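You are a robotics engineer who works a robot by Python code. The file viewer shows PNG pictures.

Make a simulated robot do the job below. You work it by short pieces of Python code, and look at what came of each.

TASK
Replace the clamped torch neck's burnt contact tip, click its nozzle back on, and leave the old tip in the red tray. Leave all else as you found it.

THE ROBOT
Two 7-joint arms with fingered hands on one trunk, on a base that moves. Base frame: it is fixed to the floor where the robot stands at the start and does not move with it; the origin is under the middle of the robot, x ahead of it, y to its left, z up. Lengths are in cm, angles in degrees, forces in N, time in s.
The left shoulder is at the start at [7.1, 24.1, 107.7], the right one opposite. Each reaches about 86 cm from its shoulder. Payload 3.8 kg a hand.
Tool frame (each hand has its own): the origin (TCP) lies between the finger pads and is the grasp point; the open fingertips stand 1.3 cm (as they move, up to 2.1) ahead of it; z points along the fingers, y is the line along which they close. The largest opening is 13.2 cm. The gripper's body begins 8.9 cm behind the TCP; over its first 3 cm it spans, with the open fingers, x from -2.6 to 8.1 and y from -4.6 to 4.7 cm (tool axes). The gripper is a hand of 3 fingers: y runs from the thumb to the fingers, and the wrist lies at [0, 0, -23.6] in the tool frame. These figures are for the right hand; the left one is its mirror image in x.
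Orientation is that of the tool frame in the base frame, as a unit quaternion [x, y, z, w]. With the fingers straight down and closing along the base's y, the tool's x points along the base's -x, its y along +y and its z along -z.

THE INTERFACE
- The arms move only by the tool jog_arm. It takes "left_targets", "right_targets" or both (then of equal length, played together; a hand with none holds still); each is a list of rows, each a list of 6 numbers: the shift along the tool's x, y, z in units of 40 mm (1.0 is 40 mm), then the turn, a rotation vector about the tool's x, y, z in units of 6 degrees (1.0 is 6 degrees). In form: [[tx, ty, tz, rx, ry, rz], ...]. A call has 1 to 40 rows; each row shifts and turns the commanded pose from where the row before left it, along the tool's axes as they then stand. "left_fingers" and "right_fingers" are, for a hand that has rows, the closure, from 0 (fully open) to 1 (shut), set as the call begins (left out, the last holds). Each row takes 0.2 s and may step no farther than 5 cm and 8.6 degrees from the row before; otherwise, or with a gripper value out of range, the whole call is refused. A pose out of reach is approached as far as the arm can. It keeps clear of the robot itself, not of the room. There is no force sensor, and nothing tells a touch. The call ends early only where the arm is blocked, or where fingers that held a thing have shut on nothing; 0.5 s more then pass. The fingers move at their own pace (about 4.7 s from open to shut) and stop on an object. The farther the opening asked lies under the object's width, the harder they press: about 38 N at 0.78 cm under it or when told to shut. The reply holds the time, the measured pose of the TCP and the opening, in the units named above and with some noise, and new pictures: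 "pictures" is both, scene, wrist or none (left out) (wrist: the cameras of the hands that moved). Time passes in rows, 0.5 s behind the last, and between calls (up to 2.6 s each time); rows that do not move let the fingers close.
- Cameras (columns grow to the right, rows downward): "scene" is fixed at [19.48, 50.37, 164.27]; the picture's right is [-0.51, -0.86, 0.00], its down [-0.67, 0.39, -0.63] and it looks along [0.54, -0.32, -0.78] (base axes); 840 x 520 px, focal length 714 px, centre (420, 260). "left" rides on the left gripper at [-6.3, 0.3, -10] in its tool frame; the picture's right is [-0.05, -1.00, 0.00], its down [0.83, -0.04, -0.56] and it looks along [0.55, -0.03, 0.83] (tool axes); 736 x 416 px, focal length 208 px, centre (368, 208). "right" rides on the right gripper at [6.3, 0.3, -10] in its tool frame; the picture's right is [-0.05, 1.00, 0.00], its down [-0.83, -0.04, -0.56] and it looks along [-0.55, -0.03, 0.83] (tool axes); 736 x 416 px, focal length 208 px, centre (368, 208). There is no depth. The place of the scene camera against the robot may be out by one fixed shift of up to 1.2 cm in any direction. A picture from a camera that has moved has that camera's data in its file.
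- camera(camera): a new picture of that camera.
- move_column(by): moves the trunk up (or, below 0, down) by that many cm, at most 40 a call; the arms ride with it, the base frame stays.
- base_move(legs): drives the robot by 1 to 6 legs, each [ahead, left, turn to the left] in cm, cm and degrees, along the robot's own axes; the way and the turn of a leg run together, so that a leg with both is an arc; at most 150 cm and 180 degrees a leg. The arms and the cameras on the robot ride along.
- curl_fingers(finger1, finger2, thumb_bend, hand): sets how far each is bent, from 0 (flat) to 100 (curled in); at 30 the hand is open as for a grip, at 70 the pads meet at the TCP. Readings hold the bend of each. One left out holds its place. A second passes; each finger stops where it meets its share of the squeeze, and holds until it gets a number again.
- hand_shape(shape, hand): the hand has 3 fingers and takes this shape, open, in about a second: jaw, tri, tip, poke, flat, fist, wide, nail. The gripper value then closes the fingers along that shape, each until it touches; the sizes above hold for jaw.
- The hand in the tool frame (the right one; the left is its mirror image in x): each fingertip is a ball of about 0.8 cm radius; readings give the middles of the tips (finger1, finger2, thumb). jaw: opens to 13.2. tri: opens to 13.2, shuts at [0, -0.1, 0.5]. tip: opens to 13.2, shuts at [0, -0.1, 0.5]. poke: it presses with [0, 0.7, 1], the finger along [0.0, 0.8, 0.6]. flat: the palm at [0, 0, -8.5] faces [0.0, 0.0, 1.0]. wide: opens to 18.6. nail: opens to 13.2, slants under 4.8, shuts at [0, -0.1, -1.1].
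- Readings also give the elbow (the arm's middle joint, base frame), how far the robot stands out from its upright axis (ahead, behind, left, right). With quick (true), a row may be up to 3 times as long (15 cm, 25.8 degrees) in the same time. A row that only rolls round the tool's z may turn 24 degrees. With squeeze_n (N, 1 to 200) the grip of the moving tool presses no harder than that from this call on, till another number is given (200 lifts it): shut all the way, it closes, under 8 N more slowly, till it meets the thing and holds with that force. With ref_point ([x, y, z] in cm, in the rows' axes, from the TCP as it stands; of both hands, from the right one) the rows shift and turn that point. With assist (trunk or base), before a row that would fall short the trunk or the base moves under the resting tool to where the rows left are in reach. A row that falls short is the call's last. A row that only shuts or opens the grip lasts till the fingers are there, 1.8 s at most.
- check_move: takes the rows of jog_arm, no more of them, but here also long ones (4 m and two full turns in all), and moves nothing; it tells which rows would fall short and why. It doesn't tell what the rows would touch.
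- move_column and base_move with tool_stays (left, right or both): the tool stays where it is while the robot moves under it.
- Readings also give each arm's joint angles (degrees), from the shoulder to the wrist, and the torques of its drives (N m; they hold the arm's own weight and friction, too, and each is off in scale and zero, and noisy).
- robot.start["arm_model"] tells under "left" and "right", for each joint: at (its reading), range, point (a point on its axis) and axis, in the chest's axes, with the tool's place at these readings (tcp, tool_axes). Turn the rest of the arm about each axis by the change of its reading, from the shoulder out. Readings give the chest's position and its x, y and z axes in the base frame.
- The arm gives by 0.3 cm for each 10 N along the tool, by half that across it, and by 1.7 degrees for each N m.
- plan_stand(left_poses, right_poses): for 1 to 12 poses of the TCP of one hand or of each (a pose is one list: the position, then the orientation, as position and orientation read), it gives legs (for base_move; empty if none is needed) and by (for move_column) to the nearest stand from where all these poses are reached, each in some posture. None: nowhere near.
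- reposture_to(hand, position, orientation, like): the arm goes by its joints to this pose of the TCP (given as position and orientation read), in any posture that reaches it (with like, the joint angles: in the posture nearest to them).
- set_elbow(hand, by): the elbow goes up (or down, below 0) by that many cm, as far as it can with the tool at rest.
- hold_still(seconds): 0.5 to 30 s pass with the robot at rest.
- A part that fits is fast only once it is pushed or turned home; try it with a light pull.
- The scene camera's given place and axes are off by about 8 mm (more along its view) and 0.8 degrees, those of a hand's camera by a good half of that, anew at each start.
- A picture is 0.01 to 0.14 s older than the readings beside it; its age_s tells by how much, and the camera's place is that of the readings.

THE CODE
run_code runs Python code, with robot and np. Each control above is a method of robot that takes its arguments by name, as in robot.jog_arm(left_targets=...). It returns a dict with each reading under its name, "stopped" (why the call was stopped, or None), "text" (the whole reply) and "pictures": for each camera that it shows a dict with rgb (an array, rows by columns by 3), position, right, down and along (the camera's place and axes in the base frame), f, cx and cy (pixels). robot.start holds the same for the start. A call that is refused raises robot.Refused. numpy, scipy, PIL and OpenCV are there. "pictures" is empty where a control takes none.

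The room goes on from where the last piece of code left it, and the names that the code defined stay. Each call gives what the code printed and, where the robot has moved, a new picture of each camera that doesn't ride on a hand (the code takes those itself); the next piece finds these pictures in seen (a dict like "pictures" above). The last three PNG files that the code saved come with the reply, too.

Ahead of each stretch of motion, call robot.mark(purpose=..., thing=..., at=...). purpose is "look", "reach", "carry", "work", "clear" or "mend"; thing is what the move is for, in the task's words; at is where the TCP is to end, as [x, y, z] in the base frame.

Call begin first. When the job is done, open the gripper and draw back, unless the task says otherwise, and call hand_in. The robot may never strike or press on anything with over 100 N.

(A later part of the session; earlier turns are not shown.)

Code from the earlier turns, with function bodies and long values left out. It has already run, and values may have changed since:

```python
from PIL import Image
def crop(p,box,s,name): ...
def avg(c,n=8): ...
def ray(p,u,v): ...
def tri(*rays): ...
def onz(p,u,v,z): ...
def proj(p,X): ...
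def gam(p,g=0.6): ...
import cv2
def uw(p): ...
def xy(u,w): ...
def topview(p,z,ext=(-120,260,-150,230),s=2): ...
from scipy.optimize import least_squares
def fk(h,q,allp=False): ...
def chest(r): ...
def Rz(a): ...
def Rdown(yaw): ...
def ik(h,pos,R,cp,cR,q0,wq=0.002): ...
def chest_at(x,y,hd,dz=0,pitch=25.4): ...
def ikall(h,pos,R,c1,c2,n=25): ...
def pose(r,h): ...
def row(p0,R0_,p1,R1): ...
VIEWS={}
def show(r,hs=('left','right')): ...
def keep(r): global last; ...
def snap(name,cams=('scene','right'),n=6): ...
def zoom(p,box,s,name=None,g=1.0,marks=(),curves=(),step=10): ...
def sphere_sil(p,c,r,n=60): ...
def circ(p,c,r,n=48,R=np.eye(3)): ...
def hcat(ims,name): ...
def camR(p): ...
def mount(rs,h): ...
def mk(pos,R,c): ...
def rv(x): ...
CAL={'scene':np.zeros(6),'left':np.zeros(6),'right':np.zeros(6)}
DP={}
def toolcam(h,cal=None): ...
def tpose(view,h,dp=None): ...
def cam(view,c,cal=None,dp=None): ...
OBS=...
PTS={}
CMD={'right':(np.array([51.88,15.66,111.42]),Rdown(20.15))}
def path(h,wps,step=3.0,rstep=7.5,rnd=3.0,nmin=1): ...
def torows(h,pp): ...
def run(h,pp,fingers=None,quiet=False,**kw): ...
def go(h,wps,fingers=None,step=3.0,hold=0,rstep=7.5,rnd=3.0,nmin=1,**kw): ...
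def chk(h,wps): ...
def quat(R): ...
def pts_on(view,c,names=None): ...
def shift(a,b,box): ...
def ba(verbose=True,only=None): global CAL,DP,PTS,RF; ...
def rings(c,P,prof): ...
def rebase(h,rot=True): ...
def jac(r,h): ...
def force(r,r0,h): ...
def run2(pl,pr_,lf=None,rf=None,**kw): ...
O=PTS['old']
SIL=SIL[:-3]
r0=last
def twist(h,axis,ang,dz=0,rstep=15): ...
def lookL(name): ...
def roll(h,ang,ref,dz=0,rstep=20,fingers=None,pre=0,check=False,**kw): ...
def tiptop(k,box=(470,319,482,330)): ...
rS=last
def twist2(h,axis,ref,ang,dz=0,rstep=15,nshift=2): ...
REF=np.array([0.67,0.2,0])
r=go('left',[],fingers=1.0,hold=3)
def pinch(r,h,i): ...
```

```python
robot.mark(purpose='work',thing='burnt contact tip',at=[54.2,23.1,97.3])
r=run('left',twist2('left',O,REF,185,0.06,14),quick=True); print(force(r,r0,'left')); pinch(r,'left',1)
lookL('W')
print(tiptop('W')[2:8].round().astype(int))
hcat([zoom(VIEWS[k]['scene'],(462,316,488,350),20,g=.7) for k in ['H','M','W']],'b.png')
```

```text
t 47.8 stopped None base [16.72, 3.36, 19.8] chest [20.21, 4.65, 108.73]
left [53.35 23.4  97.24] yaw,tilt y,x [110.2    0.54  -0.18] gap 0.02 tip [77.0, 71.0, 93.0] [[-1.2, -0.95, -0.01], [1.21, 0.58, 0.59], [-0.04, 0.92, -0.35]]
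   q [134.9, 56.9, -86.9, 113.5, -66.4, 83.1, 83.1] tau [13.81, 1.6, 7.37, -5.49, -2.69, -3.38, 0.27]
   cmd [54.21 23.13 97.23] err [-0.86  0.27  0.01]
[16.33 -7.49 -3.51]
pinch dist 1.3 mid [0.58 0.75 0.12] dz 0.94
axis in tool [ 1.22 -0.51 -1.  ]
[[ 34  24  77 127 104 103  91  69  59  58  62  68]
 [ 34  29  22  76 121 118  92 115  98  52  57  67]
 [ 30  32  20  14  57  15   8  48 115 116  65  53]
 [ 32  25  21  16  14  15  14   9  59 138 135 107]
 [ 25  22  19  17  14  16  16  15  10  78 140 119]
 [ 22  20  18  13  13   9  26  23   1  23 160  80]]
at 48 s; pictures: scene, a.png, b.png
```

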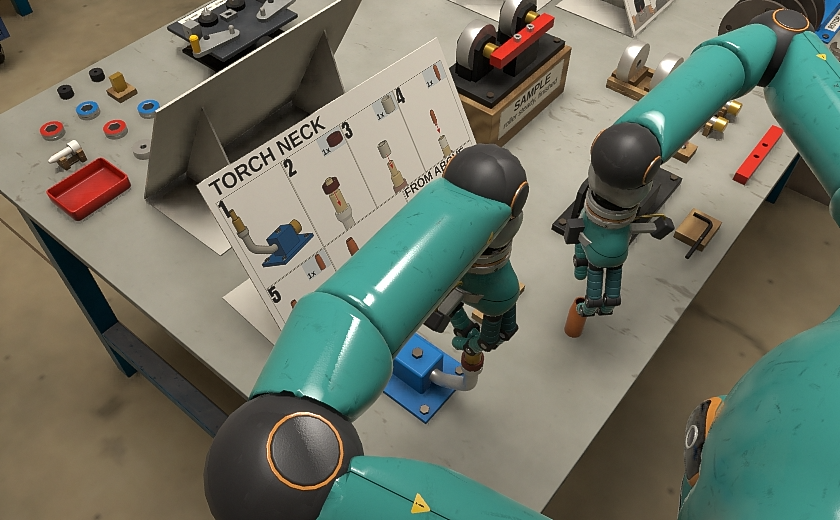

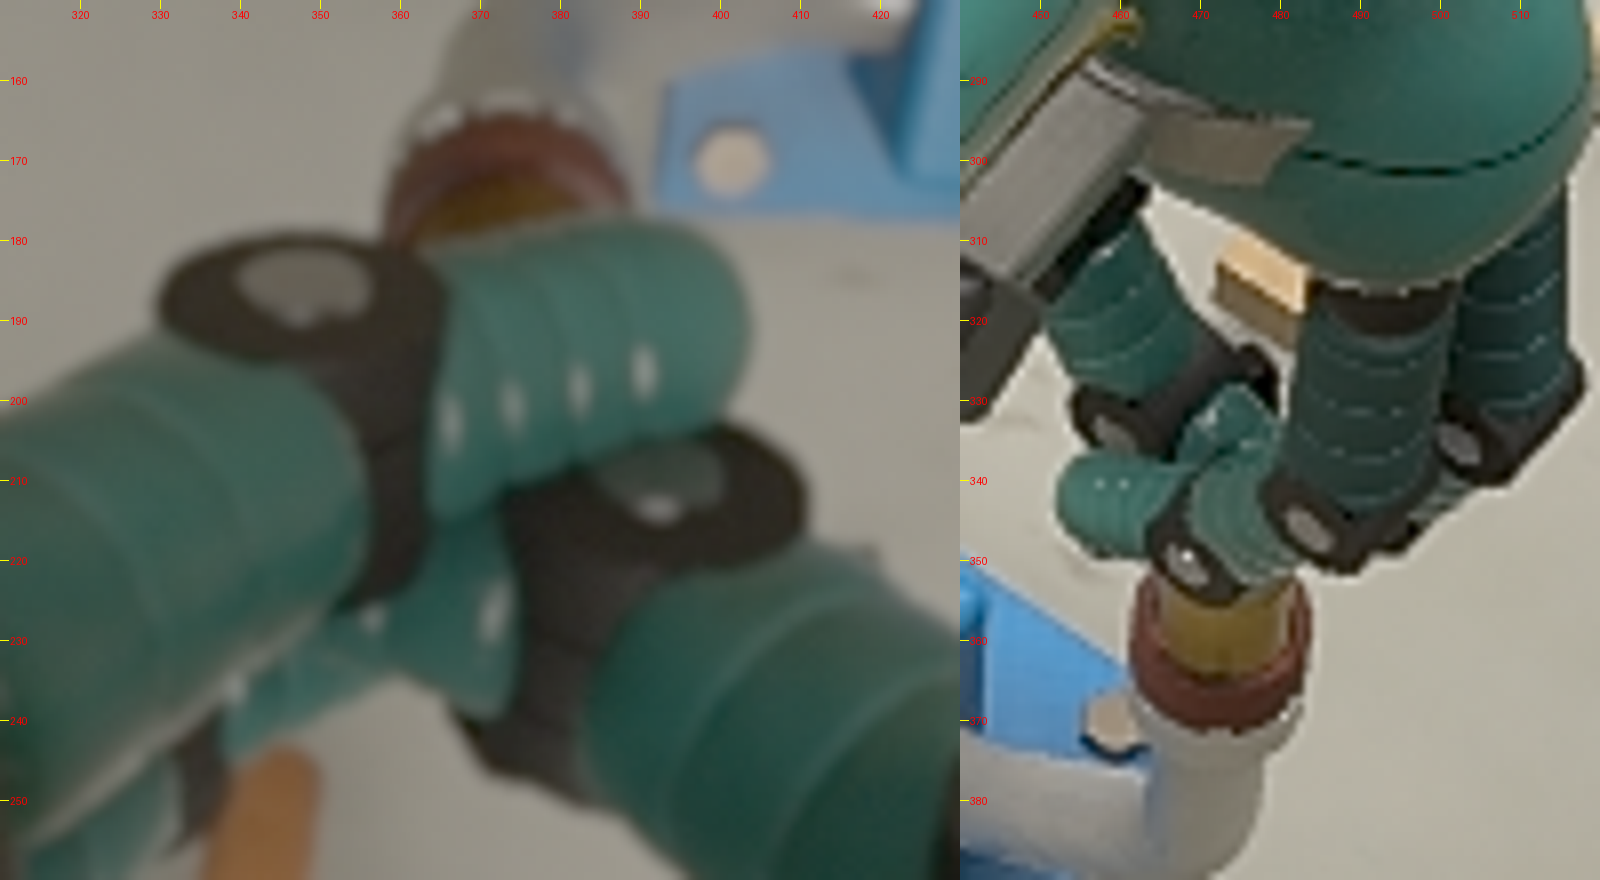

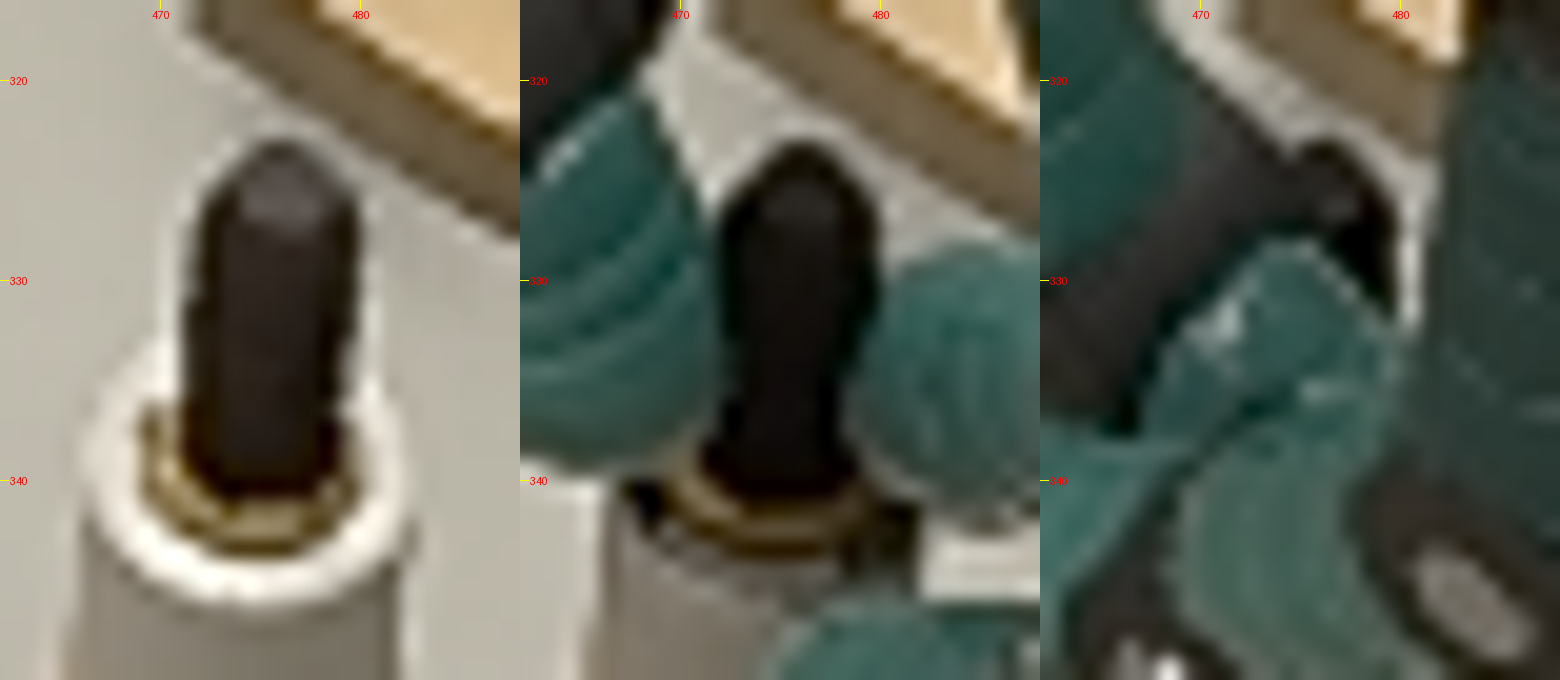

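```python
robot.mark(purpose='mend',thing='burnt contact tip',at=[54.5,21.9,97.15])
Rc=Rdown(110.2); tgt=np.r_[O[:2],97.2]-Rc@[1.25,-0.3,0]
r=go('left',[(tgt,Rc)],fingers=0.8,step=0.6,hold=4)
lookL('X')
print(tiptop('X')[2:8].round().astype(int)); print(shift(VIEWS['L']['scene'],VIEWS['X']['scene'],(470,321,482,334)))
hcat([zoom(VIEWS[k]['scene'],(462,316,488,350),20,g=.7) for k in ['H','L','X']],'b.png')
```

```text
t 49.1 stopped None base [16.73, 3.36, 19.8] chest [20.38, 4.78, 108.58]
left [53.54 23.45 97.12] yaw,tilt y,x [110.2   -0.15  -0.38] gap 2.55 tip [62.0, 62.0, 63.0] [[-1.21, 2.19, 0.53], [1.22, 2.15, 0.51], [-0.06, -2.21, 0.41]]
   q [134.9, 57.6, -86.7, 114.3, -66.9, 82.5, 83.4] tau [12.47, 2.01, 5.55, -1.68, -0.06, 0.04, 0.0]
   cmd [53.54 23.5  97.2 ] err [-0.   -0.05 -0.08]
axis in tool [ 1.21 -0.32 -1.1 ]
[[149 149 144 134 126 129 101  74  55  56  58  59]
 [149 150 142 137 135 148 134 139 101  50  51  59]
 [152 151 147 166  86  19  15  71 111 105  65  52]
 [154 159 171  88  13  11  12  11  64 131 129 104]
 [158 166  88  10  17  22  22  15  11  70 128 143]
 [165 168  25   1  23  26  23  24   7  22 155 138]]
(array([-0.  , -0.01], dtype=float32), 0.9981246382834685)
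at 49 s; pictures: scene, a.png, b.png
```

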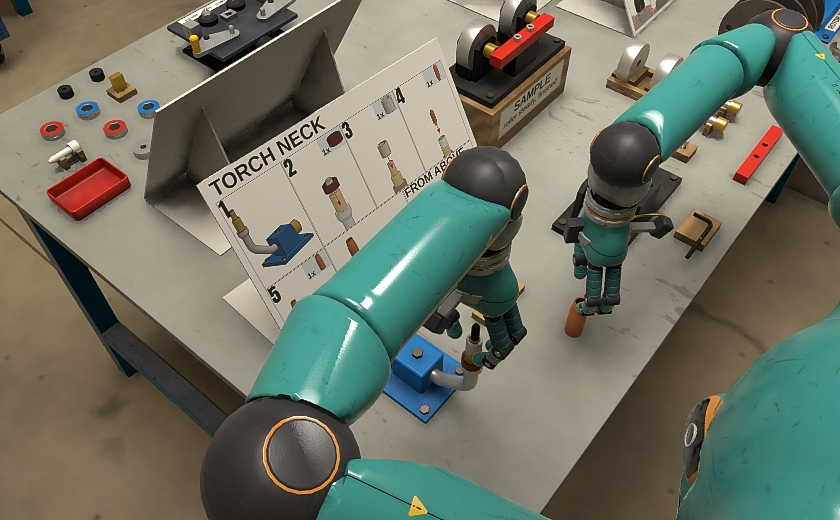

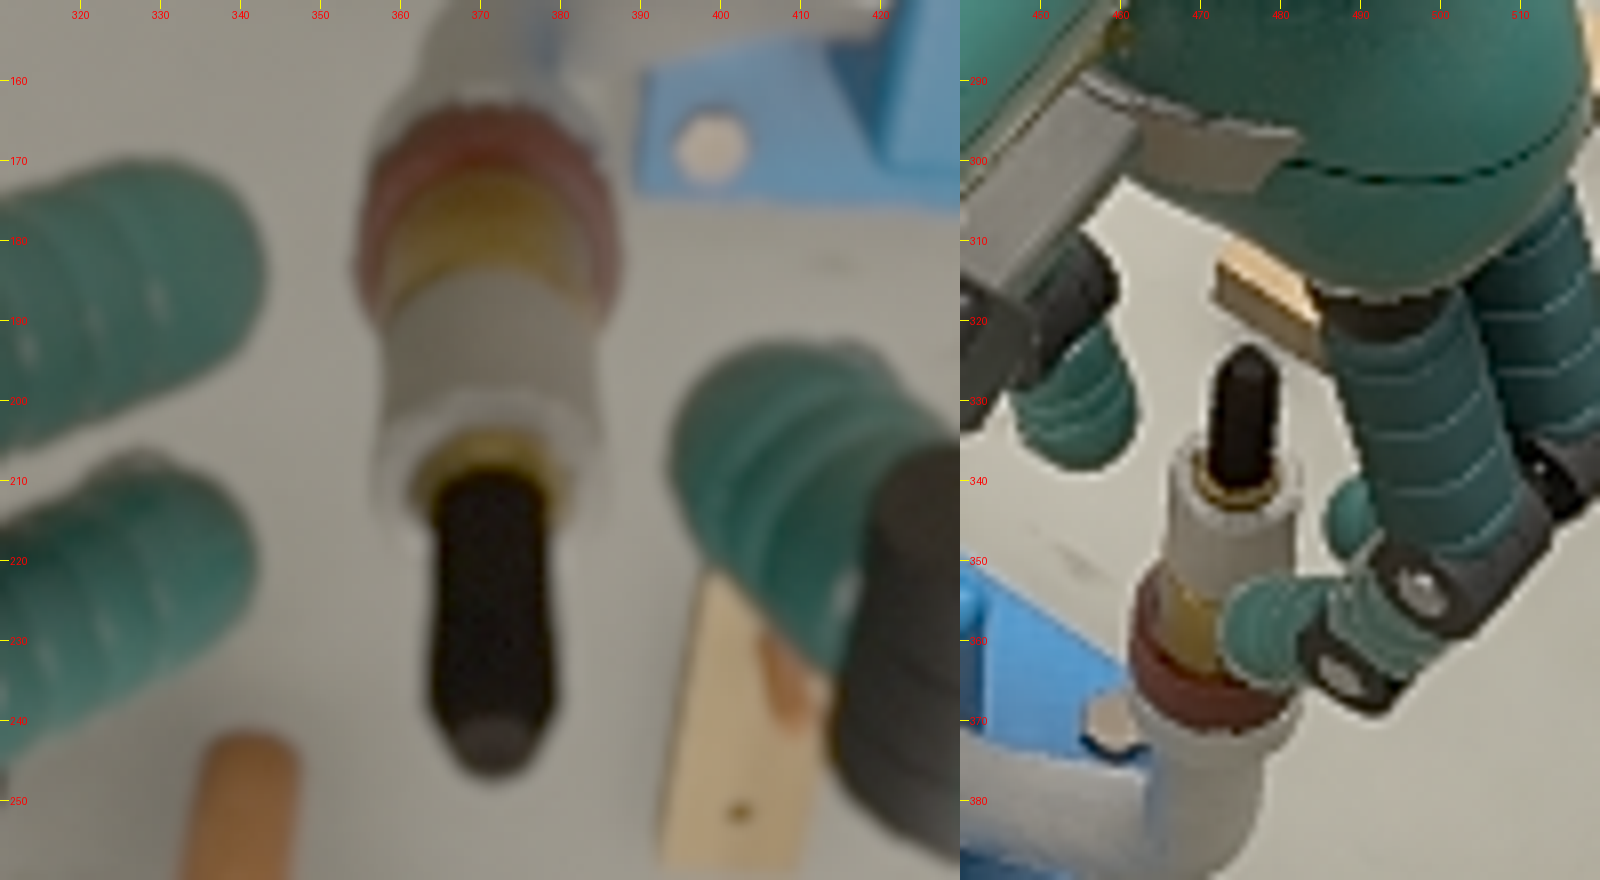

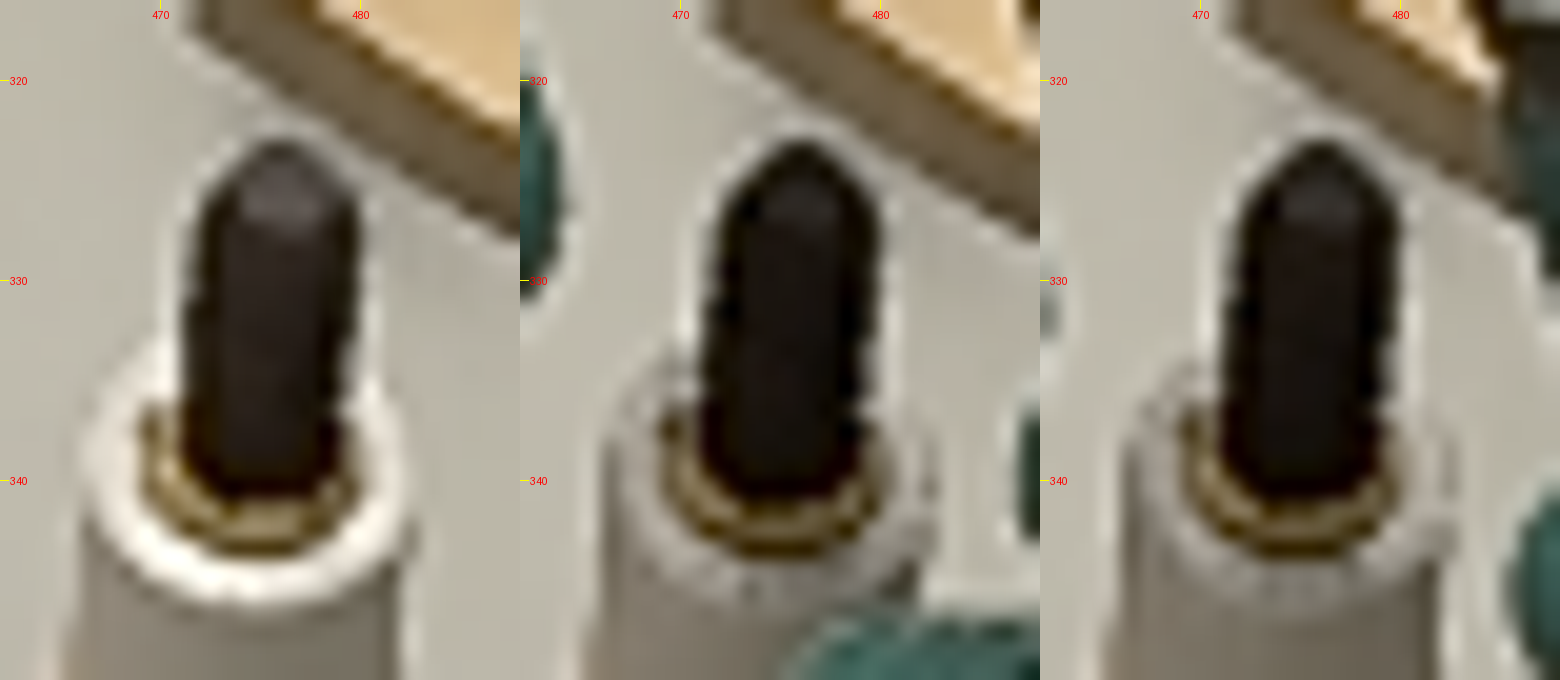

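```python
from scipy import ndimage as ndi
def autobolt(view,c,n):
    cc=cam(view,c); uv=proj(cc,PTS[n]); ring=circ(cc,PTS[n],0.6); rad=np.linalg.norm(ring-uv,axis=1).mean()
    if not(15<uv[0]<720 and 15<uv[1]<400): return None
    s=6; hw=int(rad+4); x0,y0=int(uv[0])-hw,int(uv[1])-hw
    if x0<0 or y0<0: return None
    a=cv2.resize(cc['rgb'][y0:y0+2*hw+1,x0:x0+2*hw+1].astype(np.float32),None,fx=s,fy=s,interpolation=cv2.INTER_CUBIC)
    g=a[...,0]; cy,cx=int((uv[1]-y0)*s),int((uv[0]-x0)*s)
    Y,X=np.mgrid[:g.shape[0],:g.shape[1]]; d=np.hypot(X-cx,Y-cy)/s
    out=(d>rad+2)&(d<rad+3.5)
    if np.mean(a[out][:,2]>a[out][:,0]*1.2)<0.7: return None
    hi=np.median(g[d<rad*.4]); lo=np.median(g[out])
    if hi<lo*1.3: return None
    lab,_=ndi.label(g>(hi+lo)/2); m=lab==lab[cy,cx]; ar=m.sum()/s/s/(np.pi*rad*rad)
    if not .6<ar<1.25: return None
    return (round(x0+(X[m].mean()+.5)/s,2),round(y0+(Y[m].mean()+.5)/s,2))
def addbolts(view,c):
    for n in ['bNL','bNR','bFL','bFR','bT']:
        q=autobolt(view,c,n)
        if q: OBS.setdefault((view,c),{})[n]=q; print(view,c,n,q,(np.array(q)-proj(cam(view,c),PTS[n])))
for k in 'LRSX': addbolts(k,'left')
for k in 'FG': addbolts(k,'right')
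hcat([zoom(VIEWS[k]['left'],(350,185,385,252),11,g=.4,curves=rings(cam(k,'left'),O,[(0,.28),(-2.6,.55),(-2.9,.9)])) for k in 'LRSX'],'a.png')
```

```text
L left bNL (np.float64(407.05), np.float64(102.17)) [0.06 0.11]
L left bNR (np.float64(398.42), np.float64(164.32)) [0.11 0.5 ]
L left bFL (np.float64(480.17), np.float64(106.21)) [ 0.58 -0.13]
L left bT (np.float64(448.32), np.float64(149.83)) [0.08 0.33]
R left bNL (np.float64(399.2), np.float64(161.87)) [ 0.5  -0.25]
R left bNR (np.float64(344.62), np.float64(167.86)) [ 0.23 -0.09]
S left bNR (np.float64(328.9), np.float64(153.02)) [0.06 0.13]
S left bT (np.float64(341.59), np.float64(207.99)) [0.31 0.21]
X left bNL (np.float64(408.09), np.float64(108.14)) [-0.32  0.28]
X left bNR (np.float64(399.02), np.float64(168.75)) [-0.27  0.45]
X left bFL (np.float64(480.3), np.float64(112.64)) [0.01 0.29]
X left bT (np.float64(448.65), np.float64(156.18)) [-0.63  0.47]
F right bNR (np.float64(321.07), np.float64(133.6)) [-0.51 -0.21]
G right bNR (np.float64(329.25), np.float64(122.78)) [1.06 0.46]
G right bFR (np.float64(299.23), np.float64(163.02)) [1.13 0.65]
G right bT (np.float64(327.97), np.float64(170.72)) [1.22 0.5 ]
at 49 s; pictures: a.png
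```

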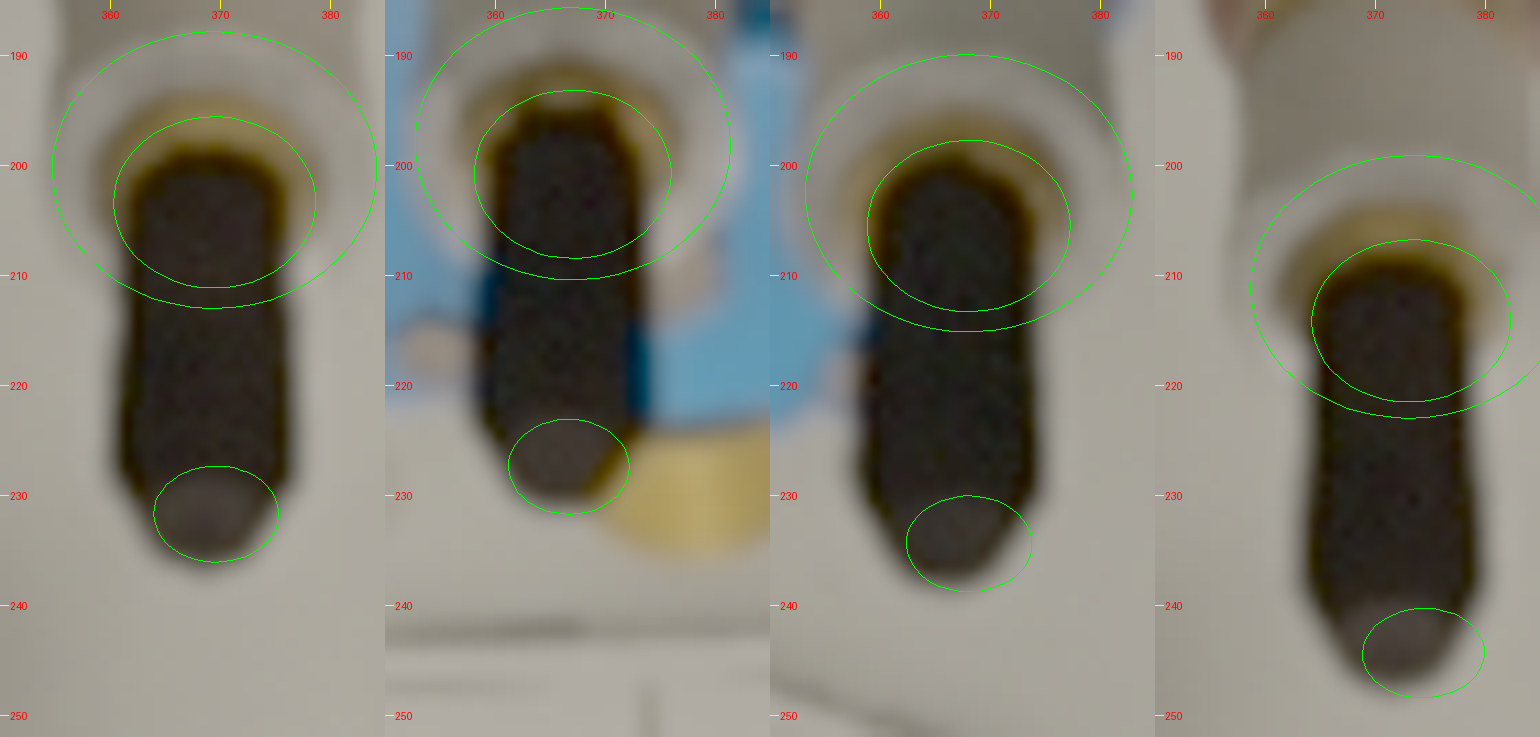

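```python
for k,uv in dict(L=(368.4,232.3),R=(365.6,226.7),S=(365.8,233.8),X=(371.6,243.6)).items(): OBS[(k,'left')]['old']=uv+(.5,)
import inspect,time
from scipy.sparse import lil_matrix
def ba(verbose=True,only=None):
    global CAL,DP,PTS,RF
    names=sorted({n for o in OBS.values() for n in o if sum(n in o2 for o2 in OBS.values())>1})
    vk=sorted({k for k in OBS if k[1]!='scene'})
    X0=[PTS[n] if n in PTS else tri(*[ray(cam(*k),*o[n][:2]) for k,o in OBS.items() if n in o])[0] for n in names]
    ni={n:i for i,n in enumerate(names)}
    OB={k:(np.array([ni[n] for n in o if n in ni]),np.array([o[n][:2] for n in o if n in ni]),np.array([(o[n][2] if len(o[n])>2 else 0.6 if n[0] in 'wc' else 0.3) for n in o if n in ni])) for k,o in OBS.items()}
    def un(x):
        cal={c:x[6*i:6*i+6] for i,c in enumerate(['scene','left','right'])}
        return cal,x[18:20],{k:x[20+6*i:26+6*i] for i,k in enumerate(vk)},x[20+6*len(vk):].reshape(-1,3)
    def f(x,lab=None):
        cal,rf,dp,pts=un(x); res=[cal['scene']/[.7,.7,.7,.6,.6,.6],cal['left']/[.6,.6,1,.4,.4,.4],cal['right']/[.6,.6,1,.4,.4,.4],(rf-[.76,.86])/.03]
        for k in vk: res.append(dp[k]/np.array([.05,.05,.05,.1,.1,.1])/(3 if k[0]=='A' else 1))
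        for k,(ii,uv,sg) in OB.items():
            e=proj(cam(*k,cal,dp),pts[ii])-uv; res.append((e/sg[:,None]).ravel())
            if lab is not None: lab+=[(k,names[i],ee) for i,ee in zip(ii,e) if np.abs(ee).max()>.8]
        for h,t,uvs in SIL:
            c=toolcam(h,cal); uv=np.array(uvs); d=c['along']+np.outer((uv[:,0]-368)/207.9,c['right'])+np.outer((uv[:,1]-208)/207.9,c['down']); d/=np.linalg.norm(d,axis=1)[:,None]
            w_=t-c['position']; res.append((np.sqrt(w_@w_-(d@w_)**2)-rf[int(abs(t[0])<.5)])/0.12)
        return np.concatenate(res)
    x0=np.r_[CAL['scene'],CAL['left'],CAL['right'],.76,.86,np.ravel([DP.get(k,np.zeros(6)) for k in vk]),np.ravel(X0)]
    s=least_squares(f,x0,loss='soft_l1',f_scale=2,max_nfev=12); CAL,RF,DP,pts=un(s.x); PTS=dict(zip(names,pts))
    sd=un(np.sqrt(np.diag(np.linalg.inv(s.jac.T@s.jac)))); lab=[]; f(s.x,lab)
    if verbose:
        print('cost',s.cost,len(s.fun)-len(x0),'rf',RF)
        for c in CAL: print(c,CAL[c],'+-',sd[0][c])
        for n in names:
            if n[0] not in 'wk' and (only is None or n in only): print(n,PTS[n],'+-',sd[3][ni[n]],uw(PTS[n]))
        for l in lab: print(l)
t=time.time(); ba(only=['old','noz','tip','hole','ns']); print(time.time()-t)
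O=PTS['old']
for k in 'LRSX':
    p,R=tpose(k,'left'); print(k,R.T@(O-p),DP[(k,'left')])
```

```text
cost 35.15445967624794 224 rf [0.75 0.84]
scene [-0.55  0.4  -0.03  0.25  0.17  0.19] +- [0.19 0.16 0.22 0.11 0.11 0.11]
left [ 0.17 -0.03  1.21  0.24 -0.34 -0.12] +- [0.05 0.04 0.07 0.1  0.1  0.11]
right [-0.22  0.27 -0.04  0.35 -0.16  0.05] +- [0.04 0.04 0.07 0.09 0.1  0.1 ]
hole [67.44  6.44 79.37] +- [0.06 0.05 0.09] [ 21.87 -36.39]
noz [54.22 22.43 98.52] +- [0.04 0.04 0.07] [ 14.94 -16.83]
ns [57.16  2.13 84.84] +- [0.05 0.06 0.12] [ 10.73 -36.9 ]
old [54.24 22.43 98.3 ] +- [0.03 0.03 0.07] [ 14.96 -16.83]
tip [65.74 11.15 82.02] +- [0.05 0.04 0.08] [ 21.89 -31.38]
(('B', 'left'), 'tc', array([-1.16,  0.16]))
(('H', 'right'), 'tc', array([-1.05, -0.53]))
(('H', 'right'), 'kFL', array([ 0.87, -0.57]))
1.5242724418640137
L [ 0.56 -0.06 -1.03] [-0.03  0.   -0.05 -0.03 -0.01 -0.04]
R [ 0.58  0.09 -0.59] [ 0.01 -0.01  0.    0.01  0.   -0.01]
S [ 0.62  0.05 -1.11] [-0.03  0.02  0.   -0.02  0.04 -0.02]
X [ 1.21 -0.27 -1.17] [0.03 0.02 0.01 0.02 0.06 0.02]
at 49 s; pictures: none, as the robot has not moved
```

```python
REF=np.array([-0.6,0.05,0]); Rc=Rdown(110.2); tgt=np.r_[O[:2],97.2]-Rc@REF
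r=go('left',[(tgt,Rc)],step=0.8); rY=r
lookL('Y'); Image.open('a.png').save('b.png')
r=go('left',[],fingers=1.0,hold=3); print(force(r,rY,'left')); pinch(r,'left',0)
lookL('Z')
```

```text
t 50.4 stopped None base [16.73, 3.36, 19.8] chest [20.38, 4.79, 108.58]
left [54.38 21.87 97.13] yaw,tilt y,x [110.2   -0.15  -0.38] gap 2.5 tip [62.0, 62.0, 62.0] [[-1.21, 2.19, 0.53], [1.22, 2.15, 0.51], [-0.06, -2.21, 0.41]]
   q [135.0, 54.3, -86.6, 111.9, -67.0, 82.5, 84.2] tau [13.31, 2.75, 5.76, -1.73, -0.04, 0.0, 0.05]
   cmd [54.49 21.89 97.2 ] err [-0.11 -0.02 -0.07]
axis in tool [-0.57 -0.06 -1.18]
t 52.1 stopped None base [16.73, 3.36, 19.8] chest [20.5, 4.78, 108.58]
left [54.72 21.97 97.05] yaw,tilt y,x [110.36  -0.06  -0.32] gap 0.0 tip [69.0, 76.0, 71.0] [[-1.18, 0.93, 0.59], [1.24, -0.45, 0.0], [0.03, -0.67, 0.31]]
   q [134.9, 54.2, -86.6, 111.6, -67.1, 82.5, 84.1] tau [13.77, 1.34, 6.38, -0.68, 1.22, 0.21, 0.06]
   cmd [54.49 21.89 97.2 ] err [ 0.23  0.08 -0.15]
[-5.13 -1.68  2.03]
pinch dist 2.01 mid [-0.57  0.13  0.45] dz 0.28
axis in tool [-0.6   0.29 -1.26]
at 52 s; pictures: scene, b.png, a.png
```

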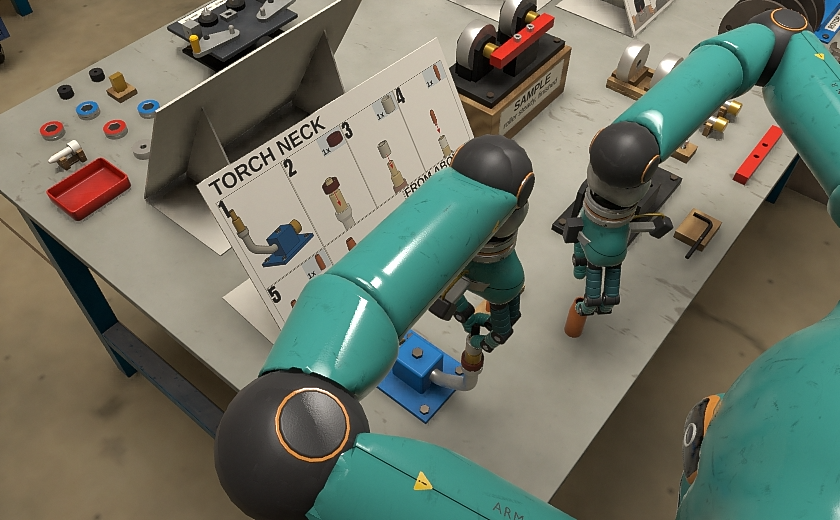

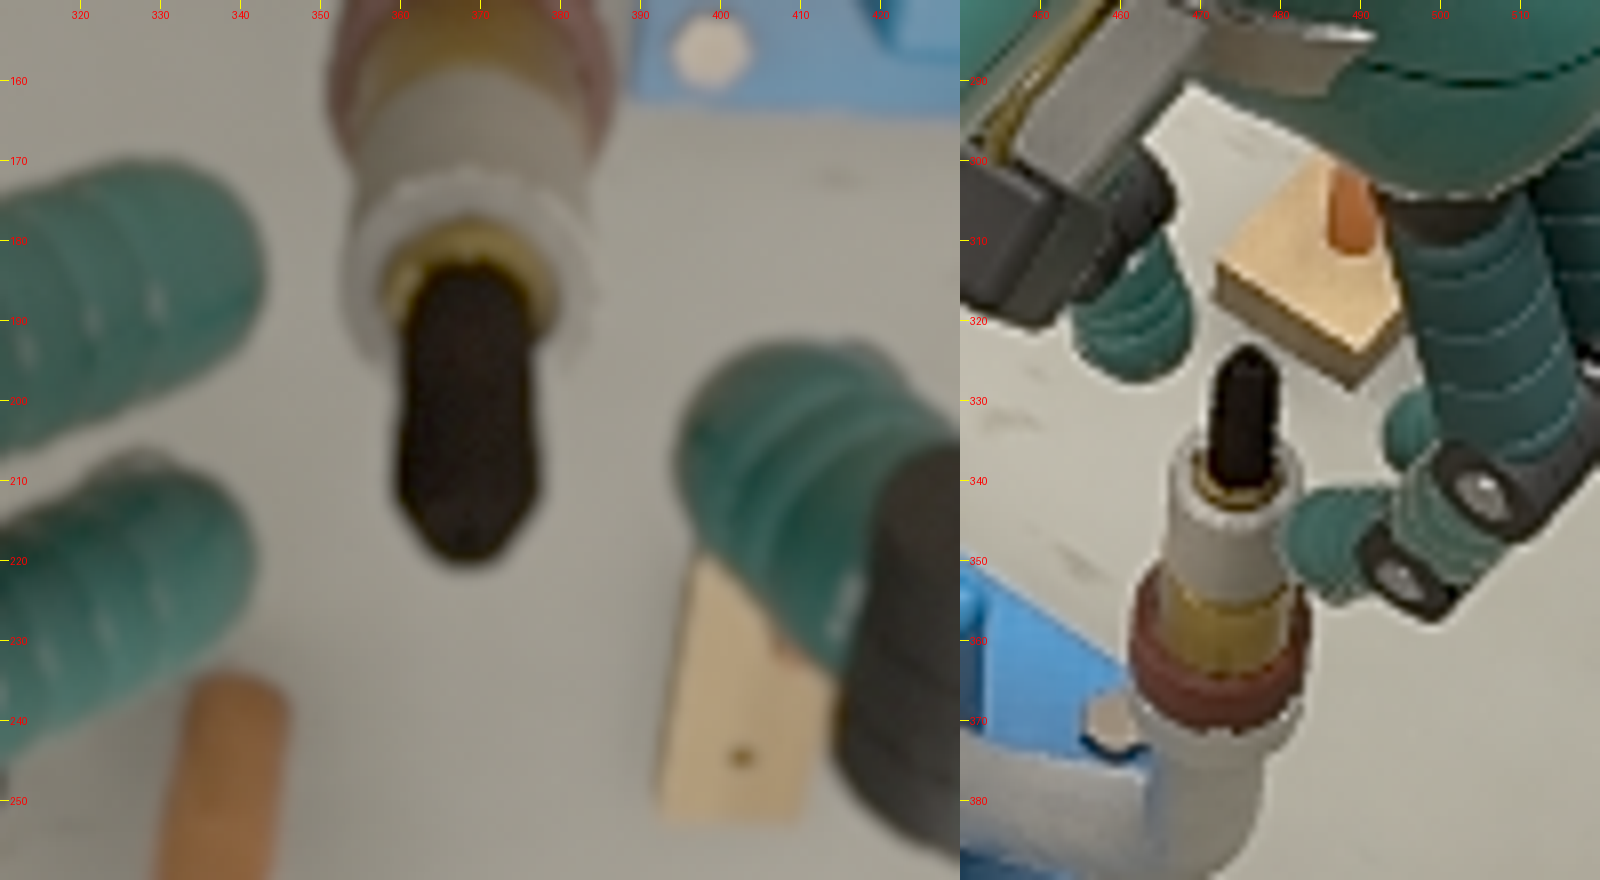

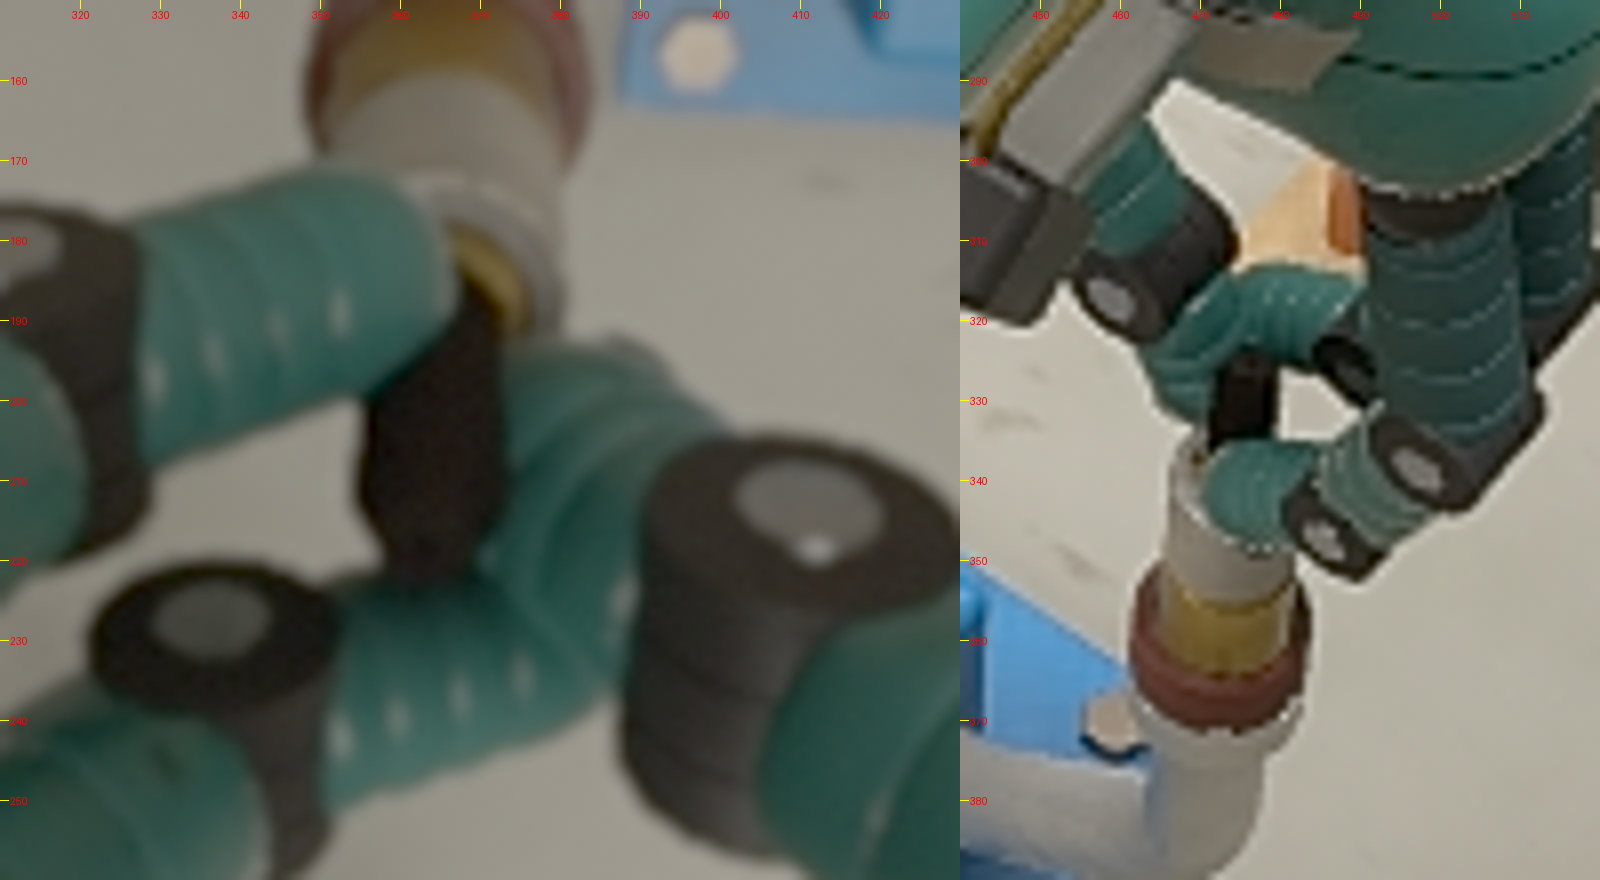

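```python
robot.mark(purpose='work',thing='burnt contact tip',at=[54.65,21.95,99.5])
PZ=CMD['left'][0]+[0.17,0.06,0]
r=go('left',[(PZ+[0,0,0.15],None),(PZ+[0,0,1.15],None)],step=0.4,rnd=0.05); print(force(r,rY,'left')); pinch(r,'left',0)
lookL('a1')
```

```text
t 53.6 stopped None base [16.6, 3.47, 20.1] chest [20.56, 4.69, 108.58]
left [55.14 21.96 98.41] yaw,tilt y,x [110.36  -0.44  -0.17] gap 0.0 tip [79.0, 76.0, 77.0] [[-1.21, -0.9, -0.35], [1.18, -0.45, -0.03], [-0.02, 0.13, -0.2]]
   q [135.9, 54.2, -85.8, 110.1, -66.0, 83.9, 83.3] tau [12.51, 1.98, 5.22, -0.02, 1.46, 0.93, 0.09]
   cmd [54.66 21.95 98.35] err [0.48 0.01 0.06]
[-7.36  0.58  0.01]
pinch dist 1.57 mid [-0.61 -0.39 -0.28] dz -0.15
axis in tool [-0.76  0.68  0.1 ]
at 54 s; pictures: scene, a.png
```

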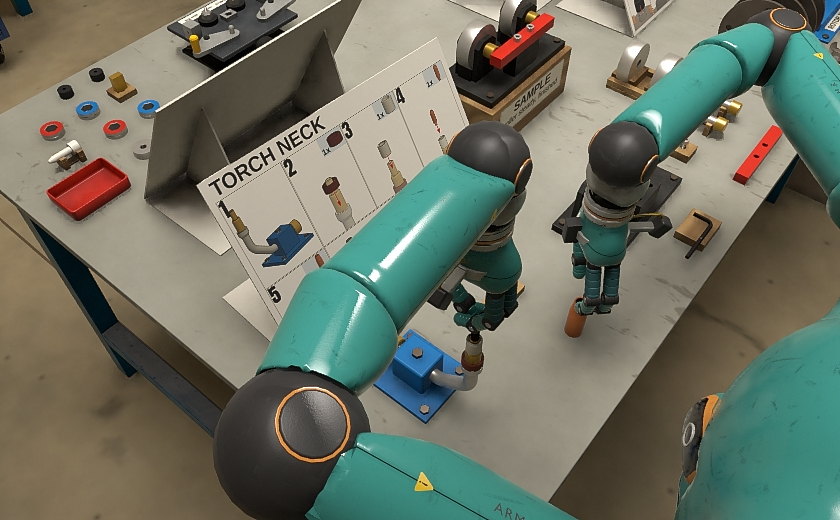

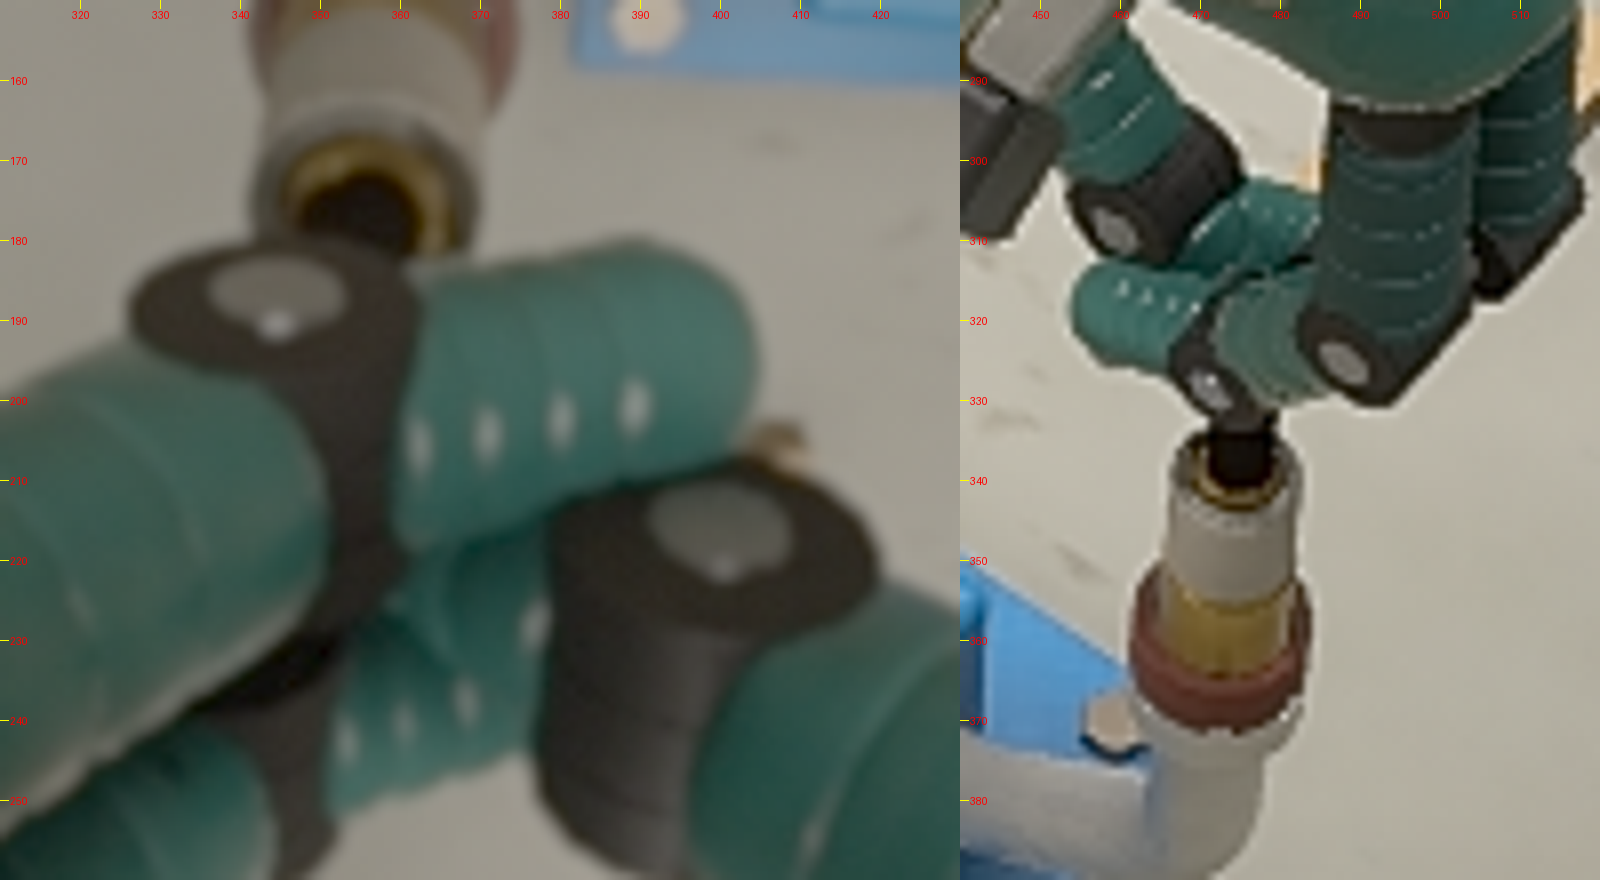

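```python
print('nozzle creep',shift(VIEWS['F']['right'],VIEWS['H']['right'],(350,228,388,262)),shift(VIEWS['E']['right'],VIEWS['F']['right'],(348,245,388,266)))
robot.mark(purpose='mend',thing='burnt contact tip',at=[54.6,21.9,97.2])
REF=np.array([-0.6,0.15,0]); Rc=Rdown(110.2); tgt=np.r_[O[:2],97.25]-Rc@REF
r=go('left',[(tgt+[0.1,0,2.6],Rc)],fingers=0.8,step=0.8,hold=3)
lookL('b1')
print(tiptop('b1')[2:8].round().astype(int))
hcat([zoom(VIEWS[k]['scene'],(462,316,488,350),20,g=.7) for k in ['H','L','b1']],'b.png')
```

```text
nozzle creep (array([-0.01, -0.29], dtype=float32), 0.9656771392466204) (array([2.45, 0.03], dtype=float32), 0.9820256040034673)
t 54.8 stopped None base [16.58, 3.46, 20.1] chest [20.27, 4.74, 108.69]
left [54.67 21.92 99.91] yaw,tilt y,x [110.36   0.13  -0.19] gap 2.66 tip [62.0, 62.0, 62.0] [[-1.26, 2.23, 0.58], [1.17, 2.13, 0.56], [0.03, -2.32, 0.42]]
   q [137.0, 54.3, -84.9, 109.4, -64.3, 85.6, 83.1] tau [13.21, 2.04, 5.57, -2.16, 0.0, 0.1, 0.0]
   cmd [54.69 21.92 99.85] err [-0.02 -0.    0.06]
axis in tool [-0.64  0.22  1.61]
[[149 149 143 132 125 127 102  74  53  55  58  61]
 [150 150 143 136 132 145 135 138 100  52  52  60]
 [151 150 147 166  86  19  16  70 112 105  65  52]
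 [152 157 170  89  14  12  12  11  65 128 120  98]
 [158 166  88  11  18  21  12  15  12  72 123 132]
 [164 167  25   1  24  28  24  27   9  19 145 127]]
at 55 s; pictures: scene, a.png, b.png
```

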